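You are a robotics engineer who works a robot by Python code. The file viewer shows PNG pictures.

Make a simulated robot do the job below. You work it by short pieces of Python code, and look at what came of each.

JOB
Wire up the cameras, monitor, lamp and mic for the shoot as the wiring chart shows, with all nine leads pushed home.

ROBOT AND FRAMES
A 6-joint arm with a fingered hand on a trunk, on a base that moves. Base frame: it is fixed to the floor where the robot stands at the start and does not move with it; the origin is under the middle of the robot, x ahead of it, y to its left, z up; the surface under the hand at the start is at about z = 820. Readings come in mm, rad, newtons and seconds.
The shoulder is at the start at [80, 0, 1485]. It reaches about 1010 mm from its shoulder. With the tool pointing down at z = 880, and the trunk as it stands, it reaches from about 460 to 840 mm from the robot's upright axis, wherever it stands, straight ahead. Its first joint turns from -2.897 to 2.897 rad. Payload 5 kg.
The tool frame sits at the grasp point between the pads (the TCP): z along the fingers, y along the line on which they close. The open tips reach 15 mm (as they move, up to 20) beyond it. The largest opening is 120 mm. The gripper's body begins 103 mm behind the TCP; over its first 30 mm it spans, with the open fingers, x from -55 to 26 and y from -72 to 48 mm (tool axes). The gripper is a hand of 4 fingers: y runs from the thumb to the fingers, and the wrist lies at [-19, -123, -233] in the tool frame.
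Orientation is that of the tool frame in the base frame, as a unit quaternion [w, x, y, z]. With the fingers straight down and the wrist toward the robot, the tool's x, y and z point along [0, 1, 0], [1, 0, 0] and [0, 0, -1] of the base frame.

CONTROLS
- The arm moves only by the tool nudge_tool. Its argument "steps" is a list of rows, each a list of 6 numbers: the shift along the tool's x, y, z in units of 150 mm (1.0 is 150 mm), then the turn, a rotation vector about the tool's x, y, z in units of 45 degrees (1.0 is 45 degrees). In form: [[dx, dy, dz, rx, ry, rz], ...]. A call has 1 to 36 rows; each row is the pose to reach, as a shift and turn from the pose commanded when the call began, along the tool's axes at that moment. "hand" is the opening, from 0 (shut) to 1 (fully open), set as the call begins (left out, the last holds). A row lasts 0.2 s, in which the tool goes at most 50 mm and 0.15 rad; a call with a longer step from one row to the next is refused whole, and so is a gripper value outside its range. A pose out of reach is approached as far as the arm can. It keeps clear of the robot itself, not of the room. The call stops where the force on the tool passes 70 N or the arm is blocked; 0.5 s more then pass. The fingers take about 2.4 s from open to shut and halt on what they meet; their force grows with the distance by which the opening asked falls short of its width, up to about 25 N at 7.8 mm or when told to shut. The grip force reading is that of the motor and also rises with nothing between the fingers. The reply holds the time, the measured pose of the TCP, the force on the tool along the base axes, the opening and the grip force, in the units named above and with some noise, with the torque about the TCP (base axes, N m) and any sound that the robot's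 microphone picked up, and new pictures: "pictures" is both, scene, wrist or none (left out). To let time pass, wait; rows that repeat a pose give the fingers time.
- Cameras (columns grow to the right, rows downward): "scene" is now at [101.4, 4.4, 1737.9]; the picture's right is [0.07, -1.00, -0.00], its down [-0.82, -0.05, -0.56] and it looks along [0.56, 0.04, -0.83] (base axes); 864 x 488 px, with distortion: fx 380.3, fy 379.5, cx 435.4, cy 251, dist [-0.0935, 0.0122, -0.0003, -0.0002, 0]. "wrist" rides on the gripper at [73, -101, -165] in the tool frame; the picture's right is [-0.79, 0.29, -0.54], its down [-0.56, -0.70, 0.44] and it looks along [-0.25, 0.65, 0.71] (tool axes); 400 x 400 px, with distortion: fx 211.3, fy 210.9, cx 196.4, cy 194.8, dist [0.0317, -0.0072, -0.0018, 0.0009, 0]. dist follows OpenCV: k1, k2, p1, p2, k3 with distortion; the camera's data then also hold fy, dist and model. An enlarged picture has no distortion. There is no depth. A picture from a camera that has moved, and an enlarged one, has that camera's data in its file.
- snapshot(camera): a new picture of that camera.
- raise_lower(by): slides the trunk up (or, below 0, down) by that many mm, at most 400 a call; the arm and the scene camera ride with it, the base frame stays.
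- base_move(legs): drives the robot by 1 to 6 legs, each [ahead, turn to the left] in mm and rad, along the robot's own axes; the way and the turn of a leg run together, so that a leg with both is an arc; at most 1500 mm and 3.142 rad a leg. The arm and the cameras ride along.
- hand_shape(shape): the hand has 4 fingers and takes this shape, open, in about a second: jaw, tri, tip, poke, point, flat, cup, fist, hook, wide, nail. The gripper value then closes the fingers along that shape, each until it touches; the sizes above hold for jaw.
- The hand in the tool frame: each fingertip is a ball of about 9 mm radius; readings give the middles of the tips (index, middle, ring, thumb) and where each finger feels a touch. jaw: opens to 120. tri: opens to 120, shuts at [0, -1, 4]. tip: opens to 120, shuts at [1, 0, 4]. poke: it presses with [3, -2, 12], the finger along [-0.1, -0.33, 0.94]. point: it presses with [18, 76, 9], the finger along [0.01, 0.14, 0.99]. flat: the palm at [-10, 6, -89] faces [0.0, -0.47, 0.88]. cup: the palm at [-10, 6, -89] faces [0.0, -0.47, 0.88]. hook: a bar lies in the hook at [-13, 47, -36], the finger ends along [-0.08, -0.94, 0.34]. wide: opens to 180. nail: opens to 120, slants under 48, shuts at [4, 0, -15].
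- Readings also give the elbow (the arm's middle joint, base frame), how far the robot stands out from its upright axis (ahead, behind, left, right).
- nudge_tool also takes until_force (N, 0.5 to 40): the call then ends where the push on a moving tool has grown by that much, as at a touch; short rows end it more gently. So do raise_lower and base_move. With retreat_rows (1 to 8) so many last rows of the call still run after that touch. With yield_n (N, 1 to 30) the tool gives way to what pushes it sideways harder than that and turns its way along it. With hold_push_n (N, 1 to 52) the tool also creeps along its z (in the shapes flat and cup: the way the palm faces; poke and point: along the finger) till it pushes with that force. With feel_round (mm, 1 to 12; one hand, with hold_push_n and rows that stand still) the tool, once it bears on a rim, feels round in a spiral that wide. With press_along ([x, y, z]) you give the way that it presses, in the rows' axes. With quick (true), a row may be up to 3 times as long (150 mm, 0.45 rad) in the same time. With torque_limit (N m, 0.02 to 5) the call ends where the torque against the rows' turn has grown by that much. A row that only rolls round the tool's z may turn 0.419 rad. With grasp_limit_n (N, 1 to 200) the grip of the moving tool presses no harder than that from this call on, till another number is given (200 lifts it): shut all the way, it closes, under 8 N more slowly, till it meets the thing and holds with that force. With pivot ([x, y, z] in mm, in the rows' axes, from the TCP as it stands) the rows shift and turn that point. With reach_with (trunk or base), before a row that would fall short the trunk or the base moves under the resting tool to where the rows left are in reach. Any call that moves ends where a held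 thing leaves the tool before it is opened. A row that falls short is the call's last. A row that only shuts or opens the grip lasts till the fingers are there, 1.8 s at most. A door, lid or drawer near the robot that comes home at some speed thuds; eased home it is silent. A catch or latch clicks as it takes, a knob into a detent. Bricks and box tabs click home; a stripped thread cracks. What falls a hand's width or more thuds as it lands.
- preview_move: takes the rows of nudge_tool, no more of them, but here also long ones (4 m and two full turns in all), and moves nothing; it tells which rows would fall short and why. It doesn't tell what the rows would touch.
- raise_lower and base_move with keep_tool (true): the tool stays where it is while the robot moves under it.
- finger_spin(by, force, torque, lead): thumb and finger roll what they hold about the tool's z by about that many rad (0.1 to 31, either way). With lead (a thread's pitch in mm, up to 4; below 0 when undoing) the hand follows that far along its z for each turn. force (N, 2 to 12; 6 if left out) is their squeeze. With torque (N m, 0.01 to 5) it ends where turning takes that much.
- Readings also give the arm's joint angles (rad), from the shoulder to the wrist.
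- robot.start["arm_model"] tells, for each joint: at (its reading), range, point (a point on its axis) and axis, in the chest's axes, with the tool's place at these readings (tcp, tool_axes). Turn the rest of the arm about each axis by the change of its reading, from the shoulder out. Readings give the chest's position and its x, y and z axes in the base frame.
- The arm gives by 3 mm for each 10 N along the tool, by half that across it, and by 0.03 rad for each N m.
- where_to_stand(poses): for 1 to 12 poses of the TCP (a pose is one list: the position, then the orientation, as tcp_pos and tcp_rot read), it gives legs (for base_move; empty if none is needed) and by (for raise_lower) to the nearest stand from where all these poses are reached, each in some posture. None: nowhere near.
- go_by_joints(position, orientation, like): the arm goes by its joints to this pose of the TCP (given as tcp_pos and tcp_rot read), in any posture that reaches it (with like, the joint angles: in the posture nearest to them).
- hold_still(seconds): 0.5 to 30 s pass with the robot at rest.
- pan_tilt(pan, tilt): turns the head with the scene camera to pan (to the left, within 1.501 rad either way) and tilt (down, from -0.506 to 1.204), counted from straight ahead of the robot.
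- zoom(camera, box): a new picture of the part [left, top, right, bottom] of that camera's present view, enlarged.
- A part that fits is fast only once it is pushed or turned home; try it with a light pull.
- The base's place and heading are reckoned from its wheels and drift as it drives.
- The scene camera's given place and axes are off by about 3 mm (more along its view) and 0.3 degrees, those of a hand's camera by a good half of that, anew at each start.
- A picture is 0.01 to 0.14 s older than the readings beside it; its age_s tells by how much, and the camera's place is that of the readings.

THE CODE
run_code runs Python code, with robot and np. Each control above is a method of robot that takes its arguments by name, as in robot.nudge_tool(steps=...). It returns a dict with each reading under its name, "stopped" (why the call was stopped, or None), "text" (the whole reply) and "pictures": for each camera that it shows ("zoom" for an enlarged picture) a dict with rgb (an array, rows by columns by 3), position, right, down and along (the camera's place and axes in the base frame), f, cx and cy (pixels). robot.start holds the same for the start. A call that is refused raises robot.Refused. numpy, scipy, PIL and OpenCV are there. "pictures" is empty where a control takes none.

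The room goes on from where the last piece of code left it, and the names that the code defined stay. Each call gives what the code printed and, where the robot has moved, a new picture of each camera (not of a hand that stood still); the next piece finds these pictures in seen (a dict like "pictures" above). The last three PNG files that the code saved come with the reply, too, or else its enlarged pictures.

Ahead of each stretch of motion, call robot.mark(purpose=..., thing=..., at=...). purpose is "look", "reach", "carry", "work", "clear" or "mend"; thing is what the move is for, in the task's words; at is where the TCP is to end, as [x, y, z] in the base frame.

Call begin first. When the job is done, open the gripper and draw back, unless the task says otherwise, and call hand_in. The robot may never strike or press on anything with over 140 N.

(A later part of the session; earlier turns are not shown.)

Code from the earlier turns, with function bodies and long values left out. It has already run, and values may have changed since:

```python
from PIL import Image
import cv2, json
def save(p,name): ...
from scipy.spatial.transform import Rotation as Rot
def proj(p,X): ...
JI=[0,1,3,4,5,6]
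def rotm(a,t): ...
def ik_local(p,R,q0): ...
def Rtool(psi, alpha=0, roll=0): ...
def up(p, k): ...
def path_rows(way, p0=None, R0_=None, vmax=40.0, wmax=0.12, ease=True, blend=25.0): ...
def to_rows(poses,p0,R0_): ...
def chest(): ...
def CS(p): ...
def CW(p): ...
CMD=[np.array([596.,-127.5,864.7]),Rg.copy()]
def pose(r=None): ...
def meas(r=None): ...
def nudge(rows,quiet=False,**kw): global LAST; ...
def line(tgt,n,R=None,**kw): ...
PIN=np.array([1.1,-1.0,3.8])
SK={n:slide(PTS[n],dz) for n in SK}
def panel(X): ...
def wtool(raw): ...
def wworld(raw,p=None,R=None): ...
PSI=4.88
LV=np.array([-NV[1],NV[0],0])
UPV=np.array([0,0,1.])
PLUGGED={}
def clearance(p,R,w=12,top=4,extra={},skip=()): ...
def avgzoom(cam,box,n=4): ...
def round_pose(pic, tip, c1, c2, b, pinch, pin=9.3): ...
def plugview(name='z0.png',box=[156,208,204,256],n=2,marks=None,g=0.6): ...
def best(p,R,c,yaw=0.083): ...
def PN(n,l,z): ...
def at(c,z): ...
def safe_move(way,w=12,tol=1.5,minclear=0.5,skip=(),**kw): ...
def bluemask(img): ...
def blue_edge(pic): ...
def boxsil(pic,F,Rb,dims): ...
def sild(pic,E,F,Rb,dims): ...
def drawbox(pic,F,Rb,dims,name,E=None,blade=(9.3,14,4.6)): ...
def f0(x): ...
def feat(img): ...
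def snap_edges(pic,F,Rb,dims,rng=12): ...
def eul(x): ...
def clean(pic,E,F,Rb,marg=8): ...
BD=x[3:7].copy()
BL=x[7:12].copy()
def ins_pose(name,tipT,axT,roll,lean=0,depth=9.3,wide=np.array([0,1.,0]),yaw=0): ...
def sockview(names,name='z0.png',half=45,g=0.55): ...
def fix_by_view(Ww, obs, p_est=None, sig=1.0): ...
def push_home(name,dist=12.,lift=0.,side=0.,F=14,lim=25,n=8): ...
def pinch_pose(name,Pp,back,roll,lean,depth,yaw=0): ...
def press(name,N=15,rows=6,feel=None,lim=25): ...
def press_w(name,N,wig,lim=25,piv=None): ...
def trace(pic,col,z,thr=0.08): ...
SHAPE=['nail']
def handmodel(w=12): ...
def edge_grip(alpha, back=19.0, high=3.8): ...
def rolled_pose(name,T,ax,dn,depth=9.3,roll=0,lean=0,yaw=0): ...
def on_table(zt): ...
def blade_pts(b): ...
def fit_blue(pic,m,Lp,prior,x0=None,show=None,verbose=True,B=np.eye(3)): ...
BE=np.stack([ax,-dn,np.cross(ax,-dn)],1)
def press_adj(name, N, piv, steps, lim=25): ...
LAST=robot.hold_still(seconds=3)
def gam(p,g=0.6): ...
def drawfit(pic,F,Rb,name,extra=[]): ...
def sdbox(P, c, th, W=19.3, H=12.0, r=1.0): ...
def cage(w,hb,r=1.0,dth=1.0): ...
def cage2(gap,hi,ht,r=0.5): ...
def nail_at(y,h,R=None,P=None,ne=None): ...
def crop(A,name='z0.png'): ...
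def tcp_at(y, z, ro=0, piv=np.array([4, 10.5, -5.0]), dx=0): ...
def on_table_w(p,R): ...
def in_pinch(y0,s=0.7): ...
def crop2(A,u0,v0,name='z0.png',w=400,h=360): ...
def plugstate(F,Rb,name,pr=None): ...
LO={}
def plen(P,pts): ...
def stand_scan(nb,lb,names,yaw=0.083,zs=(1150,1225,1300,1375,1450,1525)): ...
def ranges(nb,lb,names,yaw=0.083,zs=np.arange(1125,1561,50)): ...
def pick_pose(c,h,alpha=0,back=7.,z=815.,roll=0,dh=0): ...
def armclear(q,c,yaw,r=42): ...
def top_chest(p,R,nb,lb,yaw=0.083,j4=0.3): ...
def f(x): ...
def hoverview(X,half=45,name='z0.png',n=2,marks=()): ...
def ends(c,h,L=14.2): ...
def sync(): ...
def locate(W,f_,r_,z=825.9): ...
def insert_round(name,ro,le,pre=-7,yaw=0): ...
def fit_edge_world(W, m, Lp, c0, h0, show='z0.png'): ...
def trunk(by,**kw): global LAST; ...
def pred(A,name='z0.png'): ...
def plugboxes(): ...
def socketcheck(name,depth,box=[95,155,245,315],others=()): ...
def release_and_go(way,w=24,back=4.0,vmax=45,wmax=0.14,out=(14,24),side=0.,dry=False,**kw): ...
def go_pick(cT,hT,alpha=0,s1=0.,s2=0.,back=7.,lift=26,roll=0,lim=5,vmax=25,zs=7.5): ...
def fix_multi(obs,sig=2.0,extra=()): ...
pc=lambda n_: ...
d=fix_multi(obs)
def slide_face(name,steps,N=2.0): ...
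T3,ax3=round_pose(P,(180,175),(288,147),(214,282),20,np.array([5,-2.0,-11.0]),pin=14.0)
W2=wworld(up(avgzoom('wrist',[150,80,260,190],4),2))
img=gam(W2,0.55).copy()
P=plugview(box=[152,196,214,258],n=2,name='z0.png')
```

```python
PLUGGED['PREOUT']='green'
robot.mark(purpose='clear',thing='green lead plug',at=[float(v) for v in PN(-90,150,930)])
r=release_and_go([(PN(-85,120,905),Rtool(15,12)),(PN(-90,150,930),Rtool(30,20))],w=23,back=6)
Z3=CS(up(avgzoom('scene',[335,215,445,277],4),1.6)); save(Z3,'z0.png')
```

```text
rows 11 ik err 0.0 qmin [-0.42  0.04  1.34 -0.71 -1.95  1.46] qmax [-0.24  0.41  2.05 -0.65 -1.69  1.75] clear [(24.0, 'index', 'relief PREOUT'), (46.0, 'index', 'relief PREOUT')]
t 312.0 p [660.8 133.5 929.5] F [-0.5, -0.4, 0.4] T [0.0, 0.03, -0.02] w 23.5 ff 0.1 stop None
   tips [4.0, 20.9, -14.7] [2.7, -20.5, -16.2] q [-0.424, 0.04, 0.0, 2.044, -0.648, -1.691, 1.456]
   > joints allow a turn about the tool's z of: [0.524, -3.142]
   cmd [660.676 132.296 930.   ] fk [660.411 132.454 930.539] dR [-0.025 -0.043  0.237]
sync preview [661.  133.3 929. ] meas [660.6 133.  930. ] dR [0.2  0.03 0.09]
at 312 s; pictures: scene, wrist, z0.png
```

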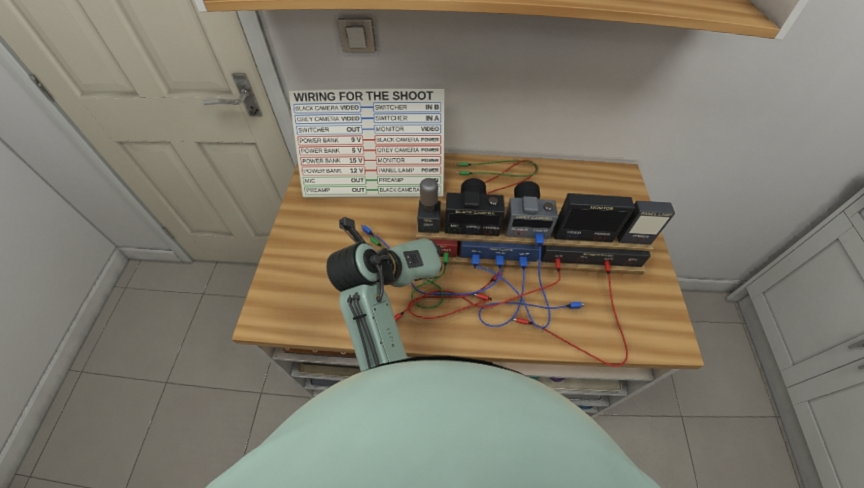

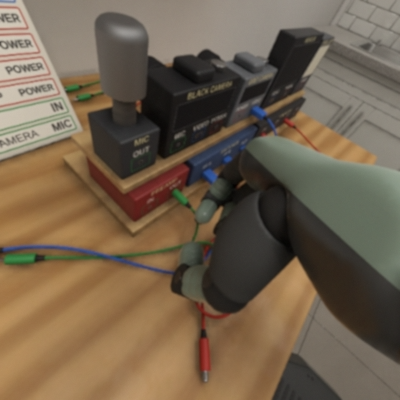

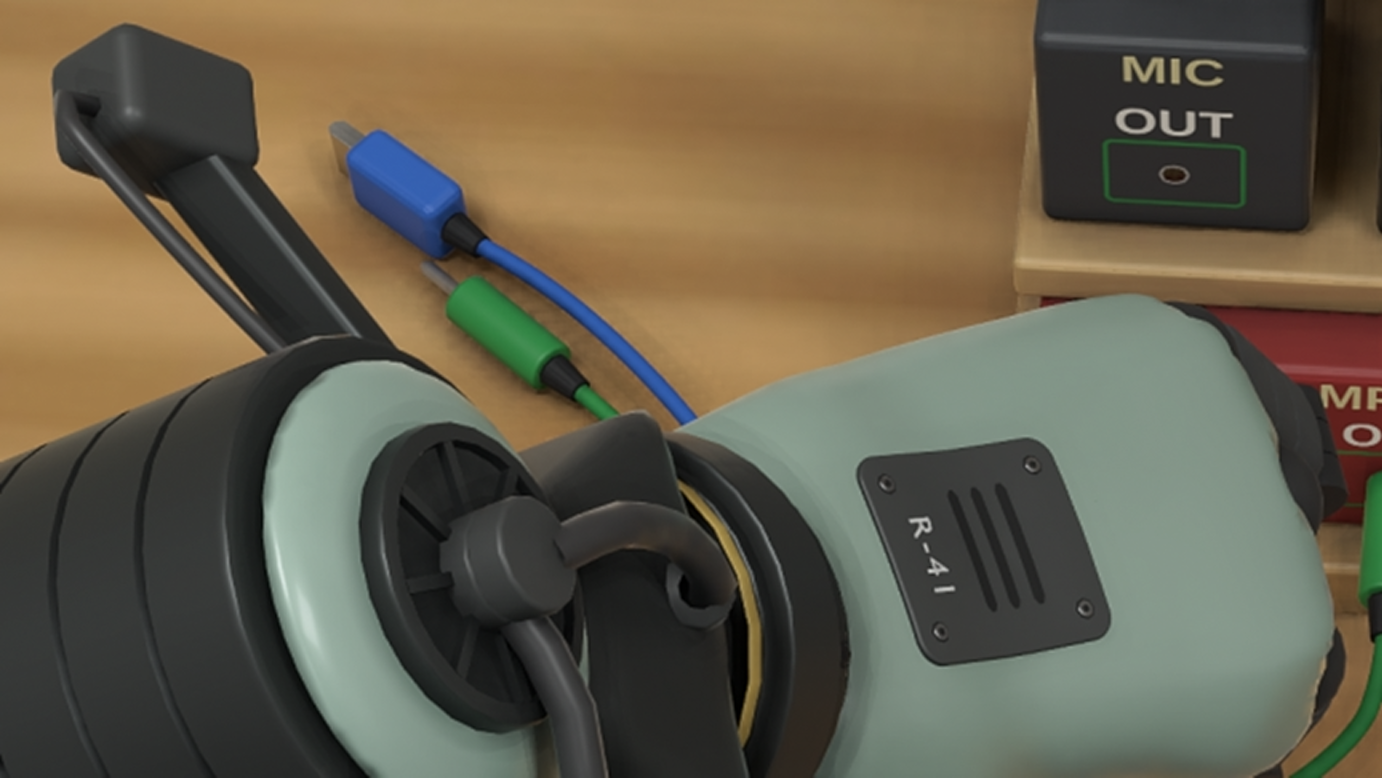

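```python
LO['bE']=locate(Z3,(360,158),(445,225),829.5); LO['g2']=locate(Z3,(463,297),(555,371),825.7)
cE,hE=LO['bE']; cE=cE+np.array([-1.5,-3.5,0])
SHAPE[0]='tip'
def tilt_pose(c,h,alpha=47,back=21.0,z=833.2):
    R=Rtool(h,alpha); return at(c+Rtool(h,0)[:,0]*(14.2-back),z)-R@PIN,R
pk,Rk=tilt_pose(cE,hE); print(clearance(pk,Rk,24,4),best(pk,Rk,chest()[0]))
Te,axe,dne=edge_grip(47,21.0)
for le in (0,-8,-15):
    p,R=rolled_pose('BCVID',Te,axe,dne,depth=11,lean=le); print(le,clearance(p,R,12,4),best(p,R,chest()[0])[0][JI].round(2))
```

```text
[819.6 297.3 829.5] [ 82.4 300.9 829.5] hd 56.5 len 28.0
[787.7 265.9 825.7] [ 47.9 272.3 825.7] hd 56.2 len 29.6
[(4.3, 'thumb', 'table'), (4.4, 'index', 'table'), (9.8, 'curled', 'table'), (16.4, 'palm', 'shelf')] (array([-0.34 ,  0.204,  0.   ,  1.351, -0.354, -0.603,  1.486]), np.float64(3.1794935178077113e-12))
0 [(-5.0, 'index', 'low'), (-1.6, 'index', 'shelf'), (9.9, 'index', 'BC'), (11.3, 'thumb', 'BC')] [ 0.48  0.15  1.62  0.87 -1.43  1.93]
-8 [(1.6, 'index', 'low'), (2.2, 'index', 'shelf'), (9.2, 'thumb', 'BC'), (11.4, 'index', 'BC')] [ 0.46  0.2   1.64  0.79 -1.56  2.08]
-15 [(5.7, 'index', 'shelf'), (6.9, 'thumb', 'BC'), (7.4, 'index', 'low'), (12.2, 'index', 'BC')] [ 0.44  0.25  1.63  0.74 -1.67  2.19]
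at 312 s; pictures: none, as the robot has not moved
```

```python
robot.mark(purpose='reach',thing='blue lead plug',at=[float(v) for v in pk])
def shape(s):
    global LAST
    LAST=robot.hand_shape(shape=s); SHAPE[0]=s; print(s,LAST['width'],LAST['fingertips'])
shape('tip')
r=safe_move([(pk+UPV*75-Rtool(hE,0)[:,0]*45+LV*15,Rtool(hE-5,40)),(pk+UPV*36-Rtool(hE,0)[:,0]*4,Rk)],w=60,vmax=35,wmax=0.12,hand=26/120); sync()
Wh=hoverview(cE,marks=ends(cE,hE),half=42)
```

```text
tip 108.5 [[0.1, 65.9, 4.9], [-11.0, -3.5, -55.9], [-32.8, -7.7, -66.3], [0.3, -66.7, 3.4]]
ik err 0.0 q end [-0.34  0.19  1.48 -0.3  -0.71  1.42] clear (9.2, 'palm', 'shelf')
t 315.9 p [811.5 282.1 870.8] F [-0.3, 0.2, 0.1] T [0.0, -0.02, 0.01] w 30.9 ff 8.3 stop None
   tips [0.9, 18.8, 3.9] [0.4, -26.0, 2.6] q [-0.335, 0.188, 0.0, 1.482, -0.304, -0.714, 1.426]
   > joints allow a turn about the tool's z of: [2.269, -0.349]
   cmd [811.056 281.339 870.987] fk [810.972 280.121 871.803] dR [ 0.11   0.15  -0.332]
sync preview [811.6 280.7 869.8] meas [811.2 281.1 871.3] dR [ 0.02 -0.03  0.  ]
mark [222.5 371.4]
mark [291.4 383.3]
mark [513.8 421.7]
mark [588.3 434.5]
at 316 s; pictures: scene, wrist, z0.png
```

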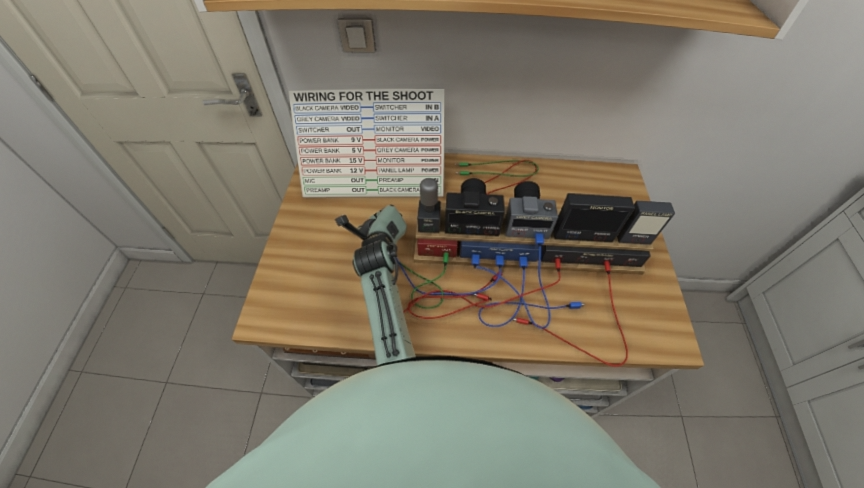

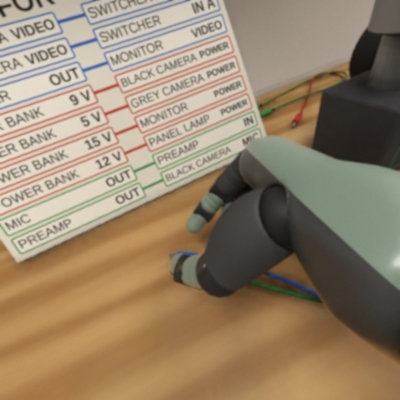

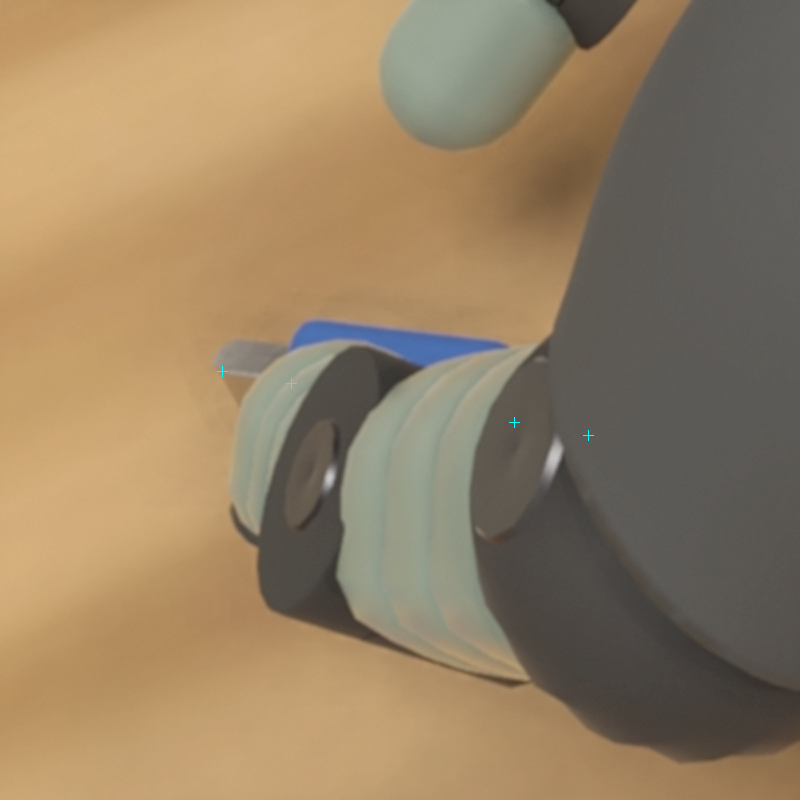

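```python
cE,hE=fit_edge_world(Wh,{'nr':(290,347),'nc':(236,340),'nbc':(234,375)},[(315,320),(360,325),(400,330),(450,336),(498,342),(297,330)],cE,hE)
```

```text
F [824.2 304.8 829.4] ypr [ 0.1  1.7 -0.6] rms 1.31 sd [0.6 0.5 1.1]
[816.7 292.7 829.5] [ 79.1 296.5 829.5] 58.2
at 316 s; pictures: z0.png
```

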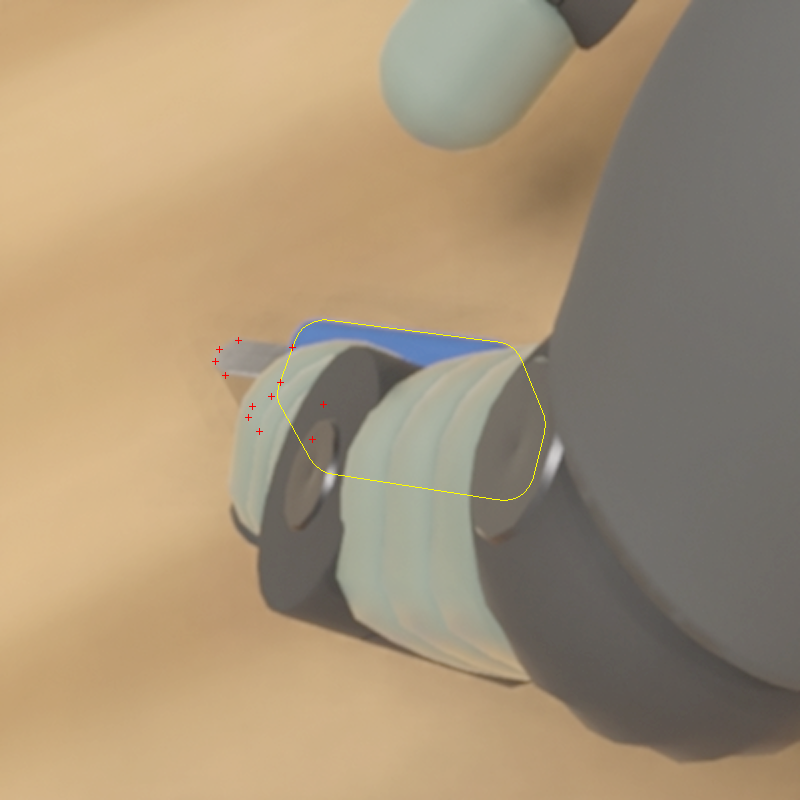

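```python
pk,Rk=tilt_pose(cE,hE,back=21.5)
r=safe_move([(pk+UPV*18,Rk),(pk+UPV*3,Rk)],w=26,vmax=18,blend=6,minclear=-1,quiet=True); print(r['contact_force'],r.get('touch'),r['fingertips'][0],r['fingertips'][3])
p0,R0_=pose()
r=nudge(to_rows([(pk+UPV*dz,Rk) for dz in (1.5,0,-1.3,-2.6)],p0,R0_),until_force=2.5,quiet=True); CMD[1]=Rk; print('pinch z',(CMD[0]+Rk@PIN)[2].round(1),r['contact_force'],r.get('touch'),r['stopped'])
r=nudge([[0,0,0,0,0,0]],hand=0,grasp_limit_n=8)
robot.mark(purpose='carry',thing='blue lead plug to black camera VIDEO',at=[float(v) for v in PN(0,10,923)])
r=line(CMD[0]+UPV*25,3,grasp_limit_n=18)
BT=[146,196,226,276]
A10=wtool(up(avgzoom('wrist',BT,3),1.5)); Image.fromarray(gam(A10)).save('z0.png')
```

```text
ik err 0.0 q end [-0.32  0.2   1.37 -0.29 -0.6   1.4 ] clear (7.3, 'thumb', 'table')
[0.4, 0.1, 0.1] None [0.8, 21.9, 5.6] [0.3, -22.0, 3.9]
pinch z 833.5 [-0.5, 0.1, 0.7] [None, None, None, [-6.7, -25.3, 15.2]] stopped in row 4: the force on the tool changed by as much as was asked; the commanded pose now lies on the row's line, as far along as the tool got
t 320.0 p [812.1 281.7 834.9] F [-0.7, 0.3, 1.9] T [0.01, 0.01, -0.01] w 0.6 ff 3.9 stop None
   tips [2.1, 11.8, 6.1] [0.0, -15.3, 4.6] q [-0.323, 0.195, 0.0, 1.361, -0.291, -0.585, 1.41]
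   > mean force: [-0.47, -0.19, 1.43]
   > touch: [[2.3, 5.0, 6.3], -, -, [-1.2, -7.5, 6.3]]
   > joints allow a turn about the tool's z of: [2.618, -0.349]
   cmd [811.589 282.996 835.335] fk [810.936 282.25  835.436] dR [ 0.259 -0.355 -0.132]
t 321.0 p [813.4 282.4 858.8] F [0.7, 1.0, 0.1] T [0.0, 0.0, -0.03] w 0.8 ff 8.2 stop None
   tips [2.2, 10.8, 5.9] [-1.4, -14.4, 4.0] q [-0.323, 0.188, 0.0, 1.443, -0.264, -0.656, 1.375]
   > touch: [[0.6, 5.6, 5.8], -, -, [0.5, -6.3, 4.1]]
   > joints allow a turn about the tool's z of: [2.443, -0.349]
   cmd [811.589 282.996 860.335] fk [811.059 282.117 860.182] dR [ 0.076 -0.337 -0.058]
at 321 s; pictures: scene, wrist, z0.png
```

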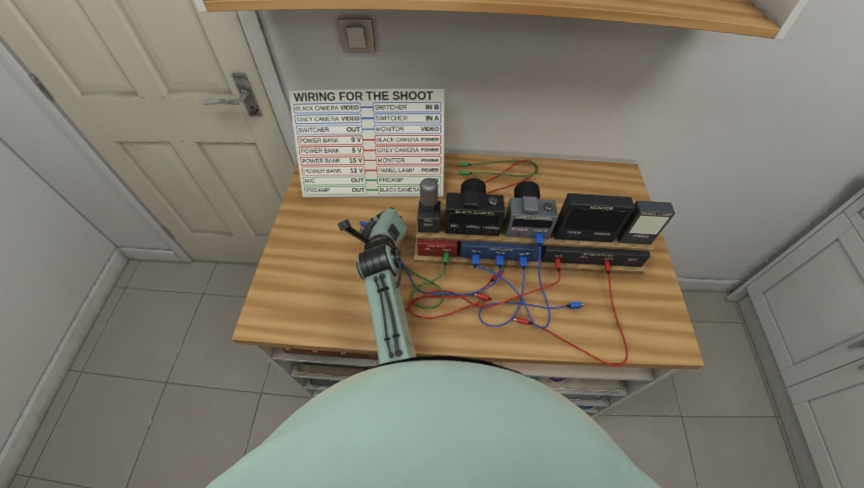

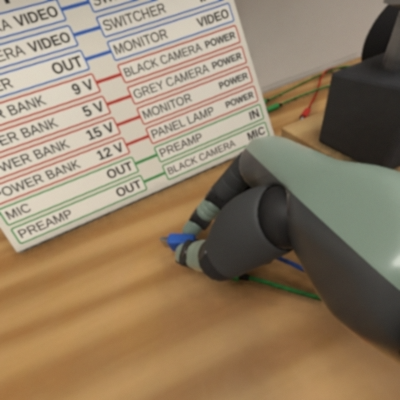

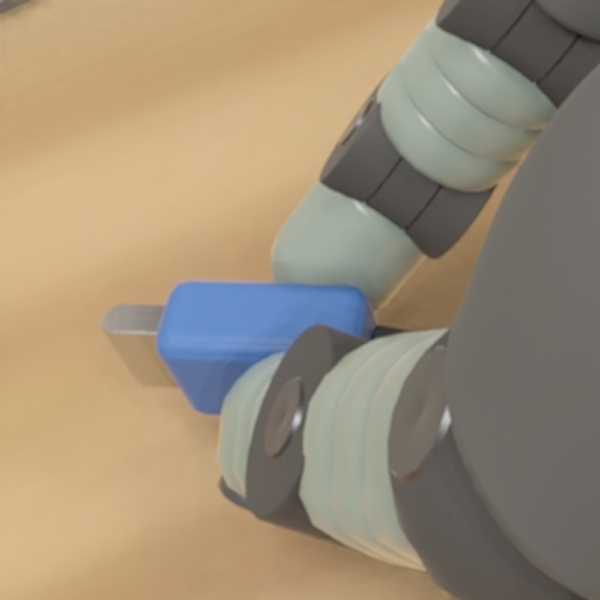

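```python
import inspect
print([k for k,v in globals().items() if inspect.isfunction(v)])
for k in ['BL','BD','BE','PIN','BOX','LO','PLUGGED','TR','AR','TG','AG','JI','O','NV','LV','PSI','BT']:
    print(k, globals().get(k))
print(LAST['text'])
Image.fromarray(gam(A10)).save('z1.png')
```

```text
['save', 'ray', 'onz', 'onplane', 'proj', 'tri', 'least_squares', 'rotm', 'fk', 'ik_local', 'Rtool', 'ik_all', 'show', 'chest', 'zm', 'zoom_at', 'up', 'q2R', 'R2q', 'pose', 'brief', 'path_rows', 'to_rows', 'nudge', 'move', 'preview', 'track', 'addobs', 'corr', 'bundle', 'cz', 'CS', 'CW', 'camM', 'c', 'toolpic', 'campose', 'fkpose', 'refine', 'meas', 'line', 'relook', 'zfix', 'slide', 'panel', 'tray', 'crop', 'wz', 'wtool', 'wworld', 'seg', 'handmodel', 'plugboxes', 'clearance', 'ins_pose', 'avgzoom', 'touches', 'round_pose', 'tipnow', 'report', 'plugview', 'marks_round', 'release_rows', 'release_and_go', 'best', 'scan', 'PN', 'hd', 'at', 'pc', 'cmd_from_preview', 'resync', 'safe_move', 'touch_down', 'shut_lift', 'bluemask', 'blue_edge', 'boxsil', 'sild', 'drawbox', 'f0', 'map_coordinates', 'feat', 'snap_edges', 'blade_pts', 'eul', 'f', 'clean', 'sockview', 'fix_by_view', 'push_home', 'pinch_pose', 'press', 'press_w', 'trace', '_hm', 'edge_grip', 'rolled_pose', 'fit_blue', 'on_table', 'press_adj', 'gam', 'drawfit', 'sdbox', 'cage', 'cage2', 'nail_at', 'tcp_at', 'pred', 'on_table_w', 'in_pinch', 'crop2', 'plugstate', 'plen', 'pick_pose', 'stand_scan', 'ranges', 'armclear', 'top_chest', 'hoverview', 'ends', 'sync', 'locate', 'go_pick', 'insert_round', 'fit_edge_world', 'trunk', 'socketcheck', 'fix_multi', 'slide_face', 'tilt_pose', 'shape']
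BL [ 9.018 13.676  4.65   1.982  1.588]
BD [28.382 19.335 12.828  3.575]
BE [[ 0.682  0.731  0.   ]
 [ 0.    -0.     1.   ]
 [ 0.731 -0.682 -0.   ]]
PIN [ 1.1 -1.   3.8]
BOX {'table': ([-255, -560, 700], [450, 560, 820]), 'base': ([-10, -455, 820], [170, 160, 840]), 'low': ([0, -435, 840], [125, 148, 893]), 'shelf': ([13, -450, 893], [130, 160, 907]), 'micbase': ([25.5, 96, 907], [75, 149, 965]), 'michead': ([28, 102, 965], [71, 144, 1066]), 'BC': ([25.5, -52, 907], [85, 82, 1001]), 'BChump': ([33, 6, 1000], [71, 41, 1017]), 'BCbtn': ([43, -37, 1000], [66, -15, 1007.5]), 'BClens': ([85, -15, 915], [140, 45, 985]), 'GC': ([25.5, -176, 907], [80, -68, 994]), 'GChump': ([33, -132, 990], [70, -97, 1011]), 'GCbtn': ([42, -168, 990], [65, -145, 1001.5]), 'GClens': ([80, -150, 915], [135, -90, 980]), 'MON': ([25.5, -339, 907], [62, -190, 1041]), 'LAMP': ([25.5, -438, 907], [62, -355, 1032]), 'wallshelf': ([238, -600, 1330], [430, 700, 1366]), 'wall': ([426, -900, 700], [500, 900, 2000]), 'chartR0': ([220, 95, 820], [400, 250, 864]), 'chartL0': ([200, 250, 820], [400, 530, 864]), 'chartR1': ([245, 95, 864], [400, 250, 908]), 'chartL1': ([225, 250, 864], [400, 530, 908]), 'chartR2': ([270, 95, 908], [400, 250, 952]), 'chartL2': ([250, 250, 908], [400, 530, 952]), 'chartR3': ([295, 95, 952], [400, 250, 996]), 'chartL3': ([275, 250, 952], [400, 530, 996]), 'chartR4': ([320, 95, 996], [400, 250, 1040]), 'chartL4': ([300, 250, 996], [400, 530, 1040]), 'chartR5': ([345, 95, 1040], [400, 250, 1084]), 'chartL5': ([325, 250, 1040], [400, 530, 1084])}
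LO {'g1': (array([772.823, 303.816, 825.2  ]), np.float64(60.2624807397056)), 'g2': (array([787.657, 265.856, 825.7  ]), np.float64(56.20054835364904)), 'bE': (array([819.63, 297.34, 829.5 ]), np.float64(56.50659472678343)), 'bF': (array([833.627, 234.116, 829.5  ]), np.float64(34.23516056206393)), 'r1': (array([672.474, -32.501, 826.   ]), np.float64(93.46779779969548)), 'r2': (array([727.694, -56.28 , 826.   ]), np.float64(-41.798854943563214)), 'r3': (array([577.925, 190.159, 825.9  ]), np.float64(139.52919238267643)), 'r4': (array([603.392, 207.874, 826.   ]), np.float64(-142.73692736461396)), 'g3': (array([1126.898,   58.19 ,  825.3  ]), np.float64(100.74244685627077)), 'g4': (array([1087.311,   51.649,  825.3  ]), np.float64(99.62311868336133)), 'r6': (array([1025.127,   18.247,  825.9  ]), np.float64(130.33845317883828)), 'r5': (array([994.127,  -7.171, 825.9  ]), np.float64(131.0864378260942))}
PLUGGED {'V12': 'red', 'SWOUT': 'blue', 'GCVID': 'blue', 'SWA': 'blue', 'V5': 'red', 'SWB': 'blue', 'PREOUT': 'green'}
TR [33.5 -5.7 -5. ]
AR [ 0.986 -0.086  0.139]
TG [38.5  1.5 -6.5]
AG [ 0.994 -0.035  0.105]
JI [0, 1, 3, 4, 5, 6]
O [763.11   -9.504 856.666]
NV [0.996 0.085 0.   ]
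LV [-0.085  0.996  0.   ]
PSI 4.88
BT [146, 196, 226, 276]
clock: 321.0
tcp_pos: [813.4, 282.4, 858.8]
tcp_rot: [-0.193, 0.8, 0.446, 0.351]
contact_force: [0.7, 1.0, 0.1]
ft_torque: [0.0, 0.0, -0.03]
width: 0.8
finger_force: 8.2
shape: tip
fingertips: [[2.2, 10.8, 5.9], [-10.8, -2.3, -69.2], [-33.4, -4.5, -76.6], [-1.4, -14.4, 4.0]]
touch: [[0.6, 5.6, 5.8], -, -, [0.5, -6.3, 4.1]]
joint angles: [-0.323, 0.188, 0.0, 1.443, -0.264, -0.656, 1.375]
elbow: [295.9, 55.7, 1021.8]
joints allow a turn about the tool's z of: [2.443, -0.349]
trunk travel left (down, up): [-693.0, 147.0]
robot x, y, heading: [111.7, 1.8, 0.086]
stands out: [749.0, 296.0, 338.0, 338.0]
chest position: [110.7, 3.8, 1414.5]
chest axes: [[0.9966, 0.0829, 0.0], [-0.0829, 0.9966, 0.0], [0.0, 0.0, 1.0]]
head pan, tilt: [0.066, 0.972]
at 321 s; pictures: z1.png
```

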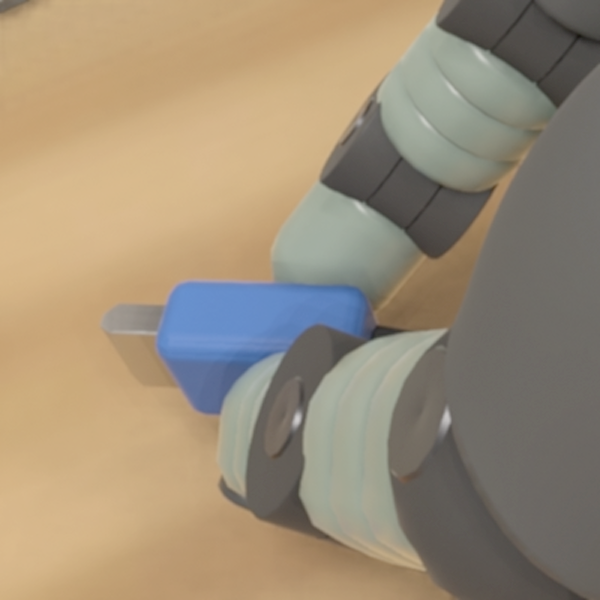

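```python
s=robot.snapshot(camera='scene')['pictures']['scene']
Image.fromarray(s['rgb']).resize((1728,976),Image.LANCZOS).save('z2.png')
```

```text
(way, p0=None, R0_=None, vmax=40.0, wmax=0.12, ease=True, blend=25.0)
at 321 s; pictures: z2.png
```

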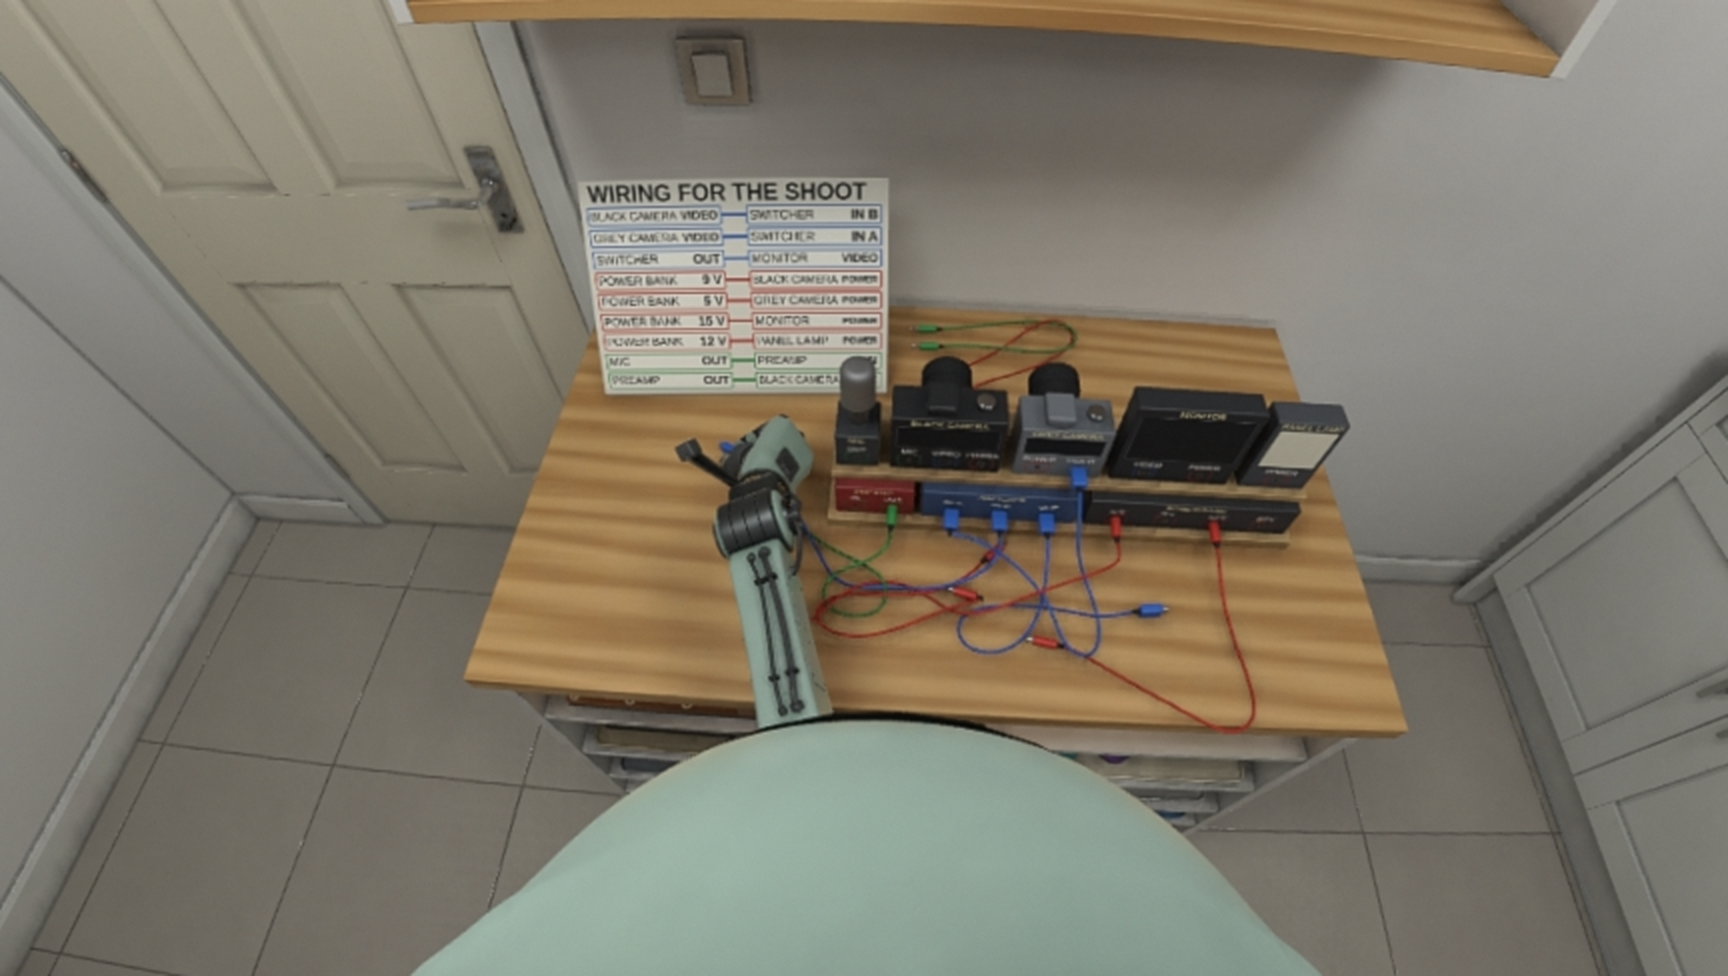

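```python
Te,axe,dne=edge_grip(47,21)
F0=Te-axe*9.2
for k,v in blade_pts(BL).items(): print(k,np.round(proj(A10,F0+BE@np.array(v)),0),end='; ')
cv=crop2(A10,80,240,w=400,h=200)
img=cv2.resize(gam(A10)[260:430,80:400],None,fx=4,fy=4,interpolation=cv2.INTER_CUBIC); Image.fromarray(img).save('z0.png')
```

```text
fr [167. 318.]; fc [121. 311.]; ft [112. 299.]; fb [117. 290.]; fbc [134. 283.]; fbr [180. 289.]; nr [196. 374.]; nc [152. 367.]; nt [144. 355.]; nb [148. 347.]; nbc [164. 339.]; nbr [208. 346.];
at 321 s; pictures: z0.png
```

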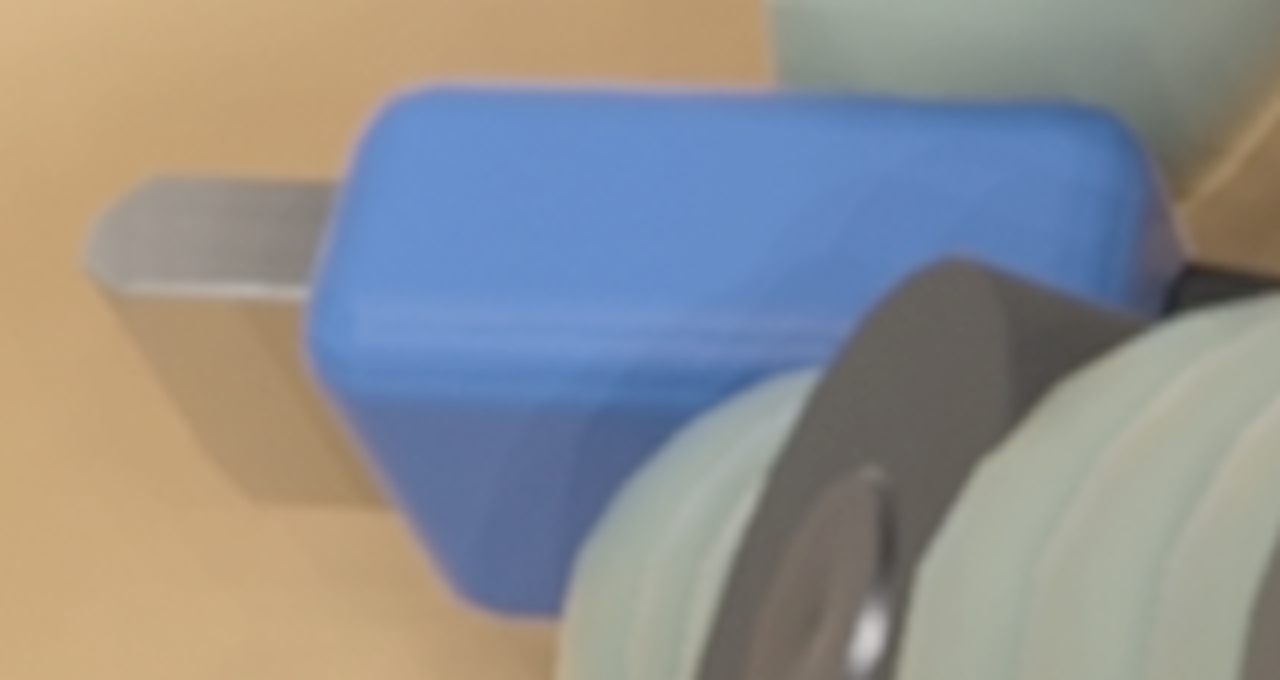

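```python
c4=lambda u,v:(u/4+80-0.375,v/4+260-0.375)
m={k:np.array(c4(*v)) for k,v in dict(fbc=(158,175),fc=(108,296),nc=(255,498)).items()}
Lp=[c4(*v) for v in [(430,84),(700,90),(1000,102),(1100,105),(1150,150),(1182,245),(358,140),(330,215),(306,320),(318,368),(400,503),(460,597),(520,617)]]
def pr(F,Rb):
    # the pinch line meets the plug's middle plane at the mean y of the two pads
    mid=np.array([0.5,-0.9,4.9]); return [((mid-F)@Rb[:,2])/0.6]
Fb,Rbb=fit_blue(A10,m,Lp,pr,x0=np.r_[F0,0,0,0],B=BE)
drawfit(A10,Fb,Rbb,'z0.png',extra=[(np.array([2.2,10.8,5.9]),8.8),(np.array([-1.4,-14.4,4.0]),10.5)])
print('pinch in plug',(Rbb.T@(np.array([0.5,-0.9,4.9])-Fb)).round(1))
tipT=Fb+Rbb[:,0]*9.0; axT=Rbb[:,0]; dnT=-Rbb[:,1]
for ro in (90,-90):
  for le in (0,-8,-14,8):
    for d in (-15,9):
        p,R=rolled_pose('BCVID',tipT,axT,dnT,d,ro-90 if False else (0 if ro==90 else 180),le)
        q,e=best(p,R,chest()[0]); print(ro,le,d,panel(p).round(0),'y',R[:,1].round(2),'z',R[:,2].round(2),'e',round(e,1),q[JI].round(2),clearance(p,R,12,2))
```

```text
F [12.6 -2.7 23.5] ypr [-0.3 -5.9 -3.5] rms 0.63 sd [0.9 0.6 1. ]
pinch in plug [-22.    3.7  -0.2]
90 0 -15 [-25.   8. 923.] y [-0.11  0.05 -0.99] z [ 0.67  0.74 -0.03] e 0.0 [ 0.51  0.13  1.67  0.87 -1.55  2.03] [(19.3, 'index', 'low'), (21.6, 'index', 'relief SWA')]
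90 0 9 [ -1.   8. 923.] y [-0.11  0.05 -0.99] z [ 0.67  0.74 -0.03] e 0.0 [ 0.49  0.18  1.61  0.86 -1.52  2.04] [(0.5, 'index', 'low'), (2.6, 'index', 'shelf')]
90 -8 -15 [-24.   8. 928.] y [-0.24  0.04 -0.97] z [ 0.66  0.74 -0.14] e 0.0 [ 0.49  0.18  1.69  0.8  -1.67  2.17] [(23.5, 'index', 'low'), (28.3, 'index', 'shelf')]
90 -8 9 [ -0.   8. 928.] y [-0.24  0.04 -0.97] z [ 0.66  0.74 -0.14] e 0.0 [ 0.47  0.23  1.62  0.79 -1.64  2.18] [(6.1, 'index', 'shelf'), (6.7, 'index', 'low')]
90 -14 -15 [-24.   8. 932.] y [-0.34  0.03 -0.94] z [ 0.64  0.74 -0.21] e 0.0 [ 0.47  0.23  1.68  0.76 -1.76  2.27] [(26.5, 'index', 'low'), (30.0, 'index', 'shelf')]
90 -14 9 [  0.   8. 932.] y [-0.34  0.03 -0.94] z [ 0.64  0.74 -0.21] e 0.0 [ 0.45  0.28  1.6   0.76 -1.73  2.27] [(8.8, 'index', 'shelf'), (9.0, 'thumb', 'BC')]
90 8 -15 [-24.   8. 918.] y [ 0.03  0.06 -1.  ] z [0.67 0.74 0.07] e 0.0 [ 0.53  0.09  1.64  0.95 -1.43  1.87] [(13.0, 'index', 'plug SWA'), (13.4, 'index', 'relief SWA')]
90 8 9 [ -0.   8. 918.] y [ 0.03  0.06 -1.  ] z [0.67 0.74 0.07] e 0.0 [ 0.51  0.14  1.57  0.95 -1.4   1.88] [(-5.6, 'index', 'low'), (-0.2, 'index', 'shelf')]
-90 0 -15 [-25.  22. 924.] y [-0.1  -0.07  0.99] z [ 0.79 -0.62  0.03] e 0.0 [-0.28  0.27  0.64 -2.36 -1.68  2.5 ] [(-62.0, 'flange', 'table'), (-16.0, 'cam', 'table')]
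-90 0 9 [ -1.  22. 924.] y [-0.1  -0.07  0.99] z [ 0.79 -0.62  0.03] e 0.0 [-0.26  0.39  0.44 -2.36 -1.74  2.57] [(-62.0, 'flange', 'table'), (-16.0, 'cam', 'table')]
-90 -8 -15 [-24.  22. 929.] y [ 0.04 -0.06  1.  ] z [ 0.78 -0.62 -0.07] e 0.0 [-0.29  0.13  0.95 -2.32 -1.46  2.28] [(-60.3, 'flange', 'table'), (-3.5, 'cam', 'table')]
-90 -8 9 [ -0.  22. 929.] y [ 0.04 -0.06  1.  ] z [ 0.78 -0.62 -0.07] e 0.0 [-0.27  0.2   0.85 -2.33 -1.47  2.31] [(-60.3, 'flange', 'table'), (-3.5, 'cam', 'table')]
-90 -14 -15 [-23.  22. 933.] y [ 0.15 -0.05  0.99] z [ 0.77 -0.62 -0.14] e 0.0 [-0.29  0.06  1.12 -2.26 -1.32  2.14] [(-36.5, 'flange', 'table'), (9.0, 'cam', 'table')]
-90 -14 9 [  1.  22. 933.] y [ 0.15 -0.05  0.99] z [ 0.77 -0.62 -0.14] e 0.0 [-0.28  0.13  1.04 -2.28 -1.32  2.16] [(-36.5, 'flange', 'table'), (7.4, 'thumb', 'shelf')]
-90 8 -15 [-24.  22. 919.] y [-0.23 -0.08  0.97] z [ 0.77 -0.62  0.14] e 10.1 [-0.27  0.46  0.21  0.82  1.92 -0.39] [(-62.0, 'flange', 'table'), (-16.0, 'cam', 'table')]
-90 8 9 [ -0.  22. 919.] y [-0.23 -0.08  0.97] z [ 0.77 -0.62  0.14] e 17.7 [-0.25  0.49  0.21  0.8   1.87 -0.4 ] [(-62.0, 'flange', 'table'), (-16.0, 'cam', 'table')]
at 321 s; pictures: z0.png
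```

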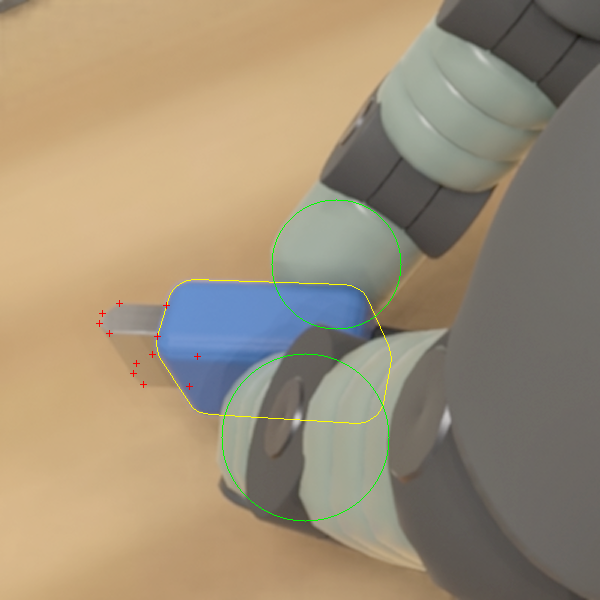

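```python
sync()
p1,R1=rolled_pose('BCVID',tipT,axT,dnT,-14,0,-3)
p0,R0_=pose()
from scipy.spatial.transform import Slerp
sl=Slerp([0,1],Rot.from_matrix([R0_,R1]))
way=[(PN(5,250,915),sl(0.3).as_matrix()),(PN(-60,150,945),sl(0.7).as_matrix()),(PN(-62,40,938),sl(1).as_matrix()),(p1,R1)]
c_,yaw=chest(); Rz=rotm(UPV,yaw); q=np.array(LAST['joint angles'])
for p,R in path_rows(way,vmax=35):
    q,e=ik_local(Rz.T@(p-c_),Rz.T@R,q); print(panel(p).round(0),panel(p+R@tipT).round(0),round(e,1),q[JI].round(2),clearance(p,R,12,1))
```

```text
sync preview [812.8 282.6 859.9] meas [812.2 282.3 859.5] dR [-0.03 -0.04 -0.01]
[ 66. 282. 866.] [ 85. 312. 860.] 0.0 [-0.31  0.17  1.49 -0.23 -0.7   1.4 ] [(3.1, 'palm', 'shelf')]
[ 52. 275. 877.] [ 72. 304. 873.] 0.0 [-0.3   0.14  1.57 -0.16 -0.79  1.44] [(-5.0, 'palm', 'shelf')]
[ 38. 267. 889.] [ 59. 296. 886.] 0.0 [-0.28  0.11  1.66 -0.1  -0.87  1.5 ] [(6.8, 'palm', 'shelf')]
[ 23. 260. 900.] [ 46. 287. 899.] 0.0 [-0.26  0.08  1.73 -0.05 -0.96  1.56] [(10.7, 'index', 'micbase')]
[ 10. 252. 911.] [ 33. 278. 911.] 0.0 [-0.24  0.06  1.8   0.01 -1.03  1.62] [(13.1, 'curled', 'shelf')]
[ -2. 239. 918.] [ 23. 264. 919.] 0.0 [-0.2   0.04  1.86  0.08 -1.09  1.67] [(15.8, 'index', 'shelf')]
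[-12. 224. 923.] [ 15. 248. 925.] 0.0 [-0.15  0.02  1.9   0.15 -1.15  1.71] [(15.0, 'index', 'shelf')]
[-22. 208. 928.] [  6. 230. 930.] 0.0 [-0.09 -0.    1.93  0.22 -1.2   1.76] [(22.5, 'index', 'low')]
[-32. 193. 932.] [ -3. 213. 935.] 0.0 [-0.04 -0.02  1.97  0.3  -1.26  1.8 ] [(29.8, 'index', 'low')]
[-42. 178. 937.] [-12. 196. 940.] 0.0 [ 0.02 -0.03  1.99  0.37 -1.31  1.85] [(37.6, 'index', 'low')]
[-52. 162. 941.] [-21. 179. 944.] 0.0 [ 0.08 -0.05  2.02  0.44 -1.36  1.9 ] [(49.0, 'index', 'low')]
[-59. 145. 944.] [-27. 160. 947.] 0.0 [ 0.15 -0.05  2.02  0.52 -1.41  1.95] [(57.3, 'index', 'low')]
[-61. 122. 943.] [-27. 135. 945.] 0.0 [ 0.23 -0.04  2.    0.59 -1.46  1.98] [(56.4, 'index', 'relief PREOUT')]
[-61.  99. 942.] [-27. 110. 943.] 0.0 [ 0.31 -0.02  1.97  0.67 -1.51  2.02] [(54.6, 'index', 'relief PREOUT')]
[-61.  77. 940.] [-27.  87. 941.] 0.0 [ 0.37 -0.    1.93  0.74 -1.55  2.07] [(54.5, 'index', 'relief PREOUT')]
[-62.  54. 939.] [-27.  62. 938.] 0.0 [ 0.44  0.02  1.88  0.8  -1.6   2.12] [(59.0, 'index', 'low')]
[-52.  33. 935.] [-17.  39. 933.] 0.0 [ 0.49  0.06  1.81  0.83 -1.61  2.13] [(46.7, 'index', 'relief SWA')]
[-33.  16. 928.] [  2.  22. 927.] 0.0 [ 0.5   0.12  1.72  0.84 -1.6   2.1 ] [(29.0, 'index', 'low')]
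[-24.   8. 925.] [ 11.  15. 924.] 0.0 [ 0.51  0.15  1.68  0.84 -1.59  2.09] [(20.2, 'index', 'low')]
at 321 s; pictures: scene, wrist
```

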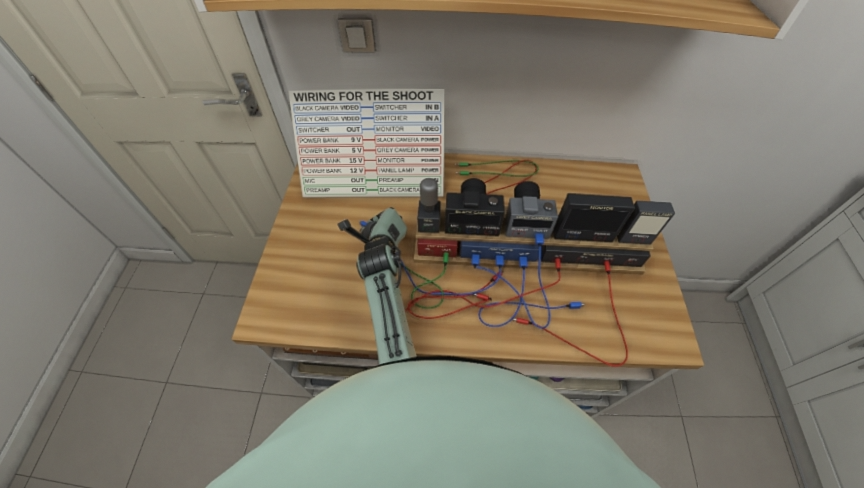

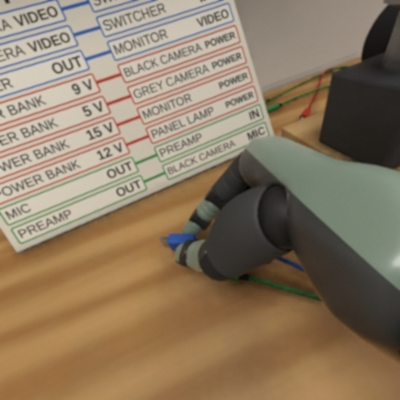

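```python
way=[(PN(-5,280,905),sl(0.22).as_matrix()),(PN(-60,160,942),sl(0.68).as_matrix()),(PN(-58,40,936),sl(1).as_matrix()),(p1,R1)]
cl=[clearance(p,R,12,1)[0] for p,R in path_rows(way,vmax=35)]; print(cl)
if min(cl)[0]>6:
    robot.mark(purpose='carry',thing='blue lead plug to black camera VIDEO',at=[float(v) for v in p1])
    r=safe_move(way,vmax=35,hand=0,grasp_limit_n=20)
    A11=wtool(avgzoom('wrist',BT,2)); drawfit(A11,Fb,Rbb,'z0.png')
```

```text
[(6.3, 'palm', 'shelf'), (8.3, 'palm', 'shelf'), (29.9, 'palm', 'shelf'), (38.5, 'curled', 'shelf'), (35.8, 'index', 'shelf'), (31.2, 'index', 'shelf'), (30.4, 'index', 'shelf'), (31.8, 'index', 'low'), (37.4, 'index', 'low'), (43.2, 'index', 'low'), (51.3, 'index', 'low'), (56.3, 'index', 'low'), (53.5, 'index', 'relief PREOUT'), (51.4, 'index', 'relief PREOUT'), (50.8, 'index', 'relief PREOUT'), (55.1, 'index', 'low'), (44.1, 'index', 'relief SWA'), (28.6, 'index', 'low'), (20.2, 'index', 'low')]
ik err 0.0 q end [ 0.51  0.15  1.68  0.84 -1.59  2.09] clear (6.3, 'palm', 'shelf')
t 325.3 p [740.3  -2.8 925.8] F [-1.2, -0.8, -0.4] T [0.0, 0.0, -0.04] w 0.0 ff 8.7 stop None
   tips [4.1, 12.7, 6.1] [-0.8, -13.5, 5.0] q [0.506, 0.154, 0.0, 1.681, 0.84, -1.606, 2.087]
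   > touch: [[3.3, 6.1, 5.9], -, -, [1.1, -6.2, 5.0]]
   > joints allow a turn about the tool's z of: [1.571, -1.396]
   cmd [738.92   -3.222 925.063] fk [739.503  -3.773 928.121] dR [-0.091  0.114  0.478]
at 325 s; pictures: scene, wrist, z0.png
```

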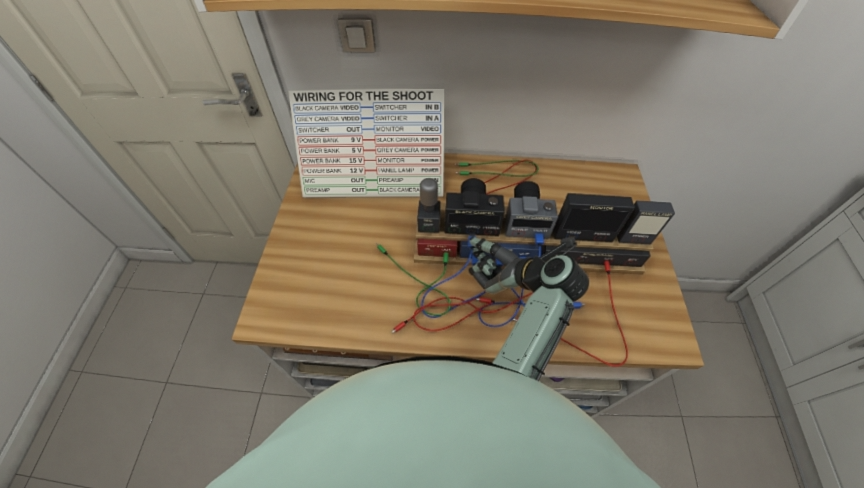

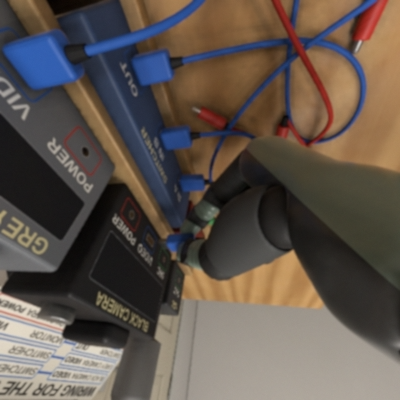

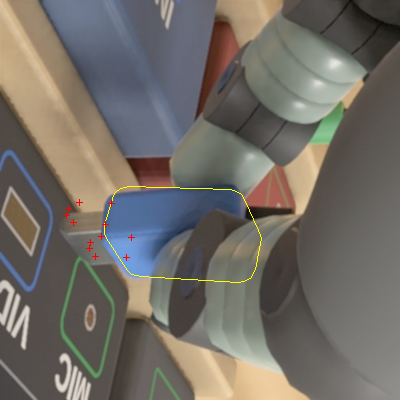

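```python
sync()
raw=avgzoom('wrist',[140,212,204,276],4); A11=wtool(up(raw,2)); print(A11['rgb'].shape)
Image.fromarray(gam(A11,0.6)).save('z0.png')
raw2=avgzoom('wrist',[110,190,200,290],4); W11=wworld(up(raw2,2)); img=gam(W11,0.6).copy()
for n_ in ('BCVID','BCPOW','BCMIC'):
    u,v=proj(W11,SK[n_]); cv2.drawMarker(img,(int(round(u)),int(round(v))),(0,255,255),cv2.MARKER_CROSS,11,1); print(n_,np.round([u,v],1))
Image.fromarray(img).save('z1.png')
```

```text
sync preview [739.   -3.2 926. ] meas [739.9  -3.3 927. ] dR [0.03 0.09 0.06]
(800, 800, 3)
BCVID [360.6 404.8]
BCPOW [215.5 204.8]
BCMIC [470.3 555.9]
at 327 s; pictures: scene, wrist, z0.png, z1.png
```

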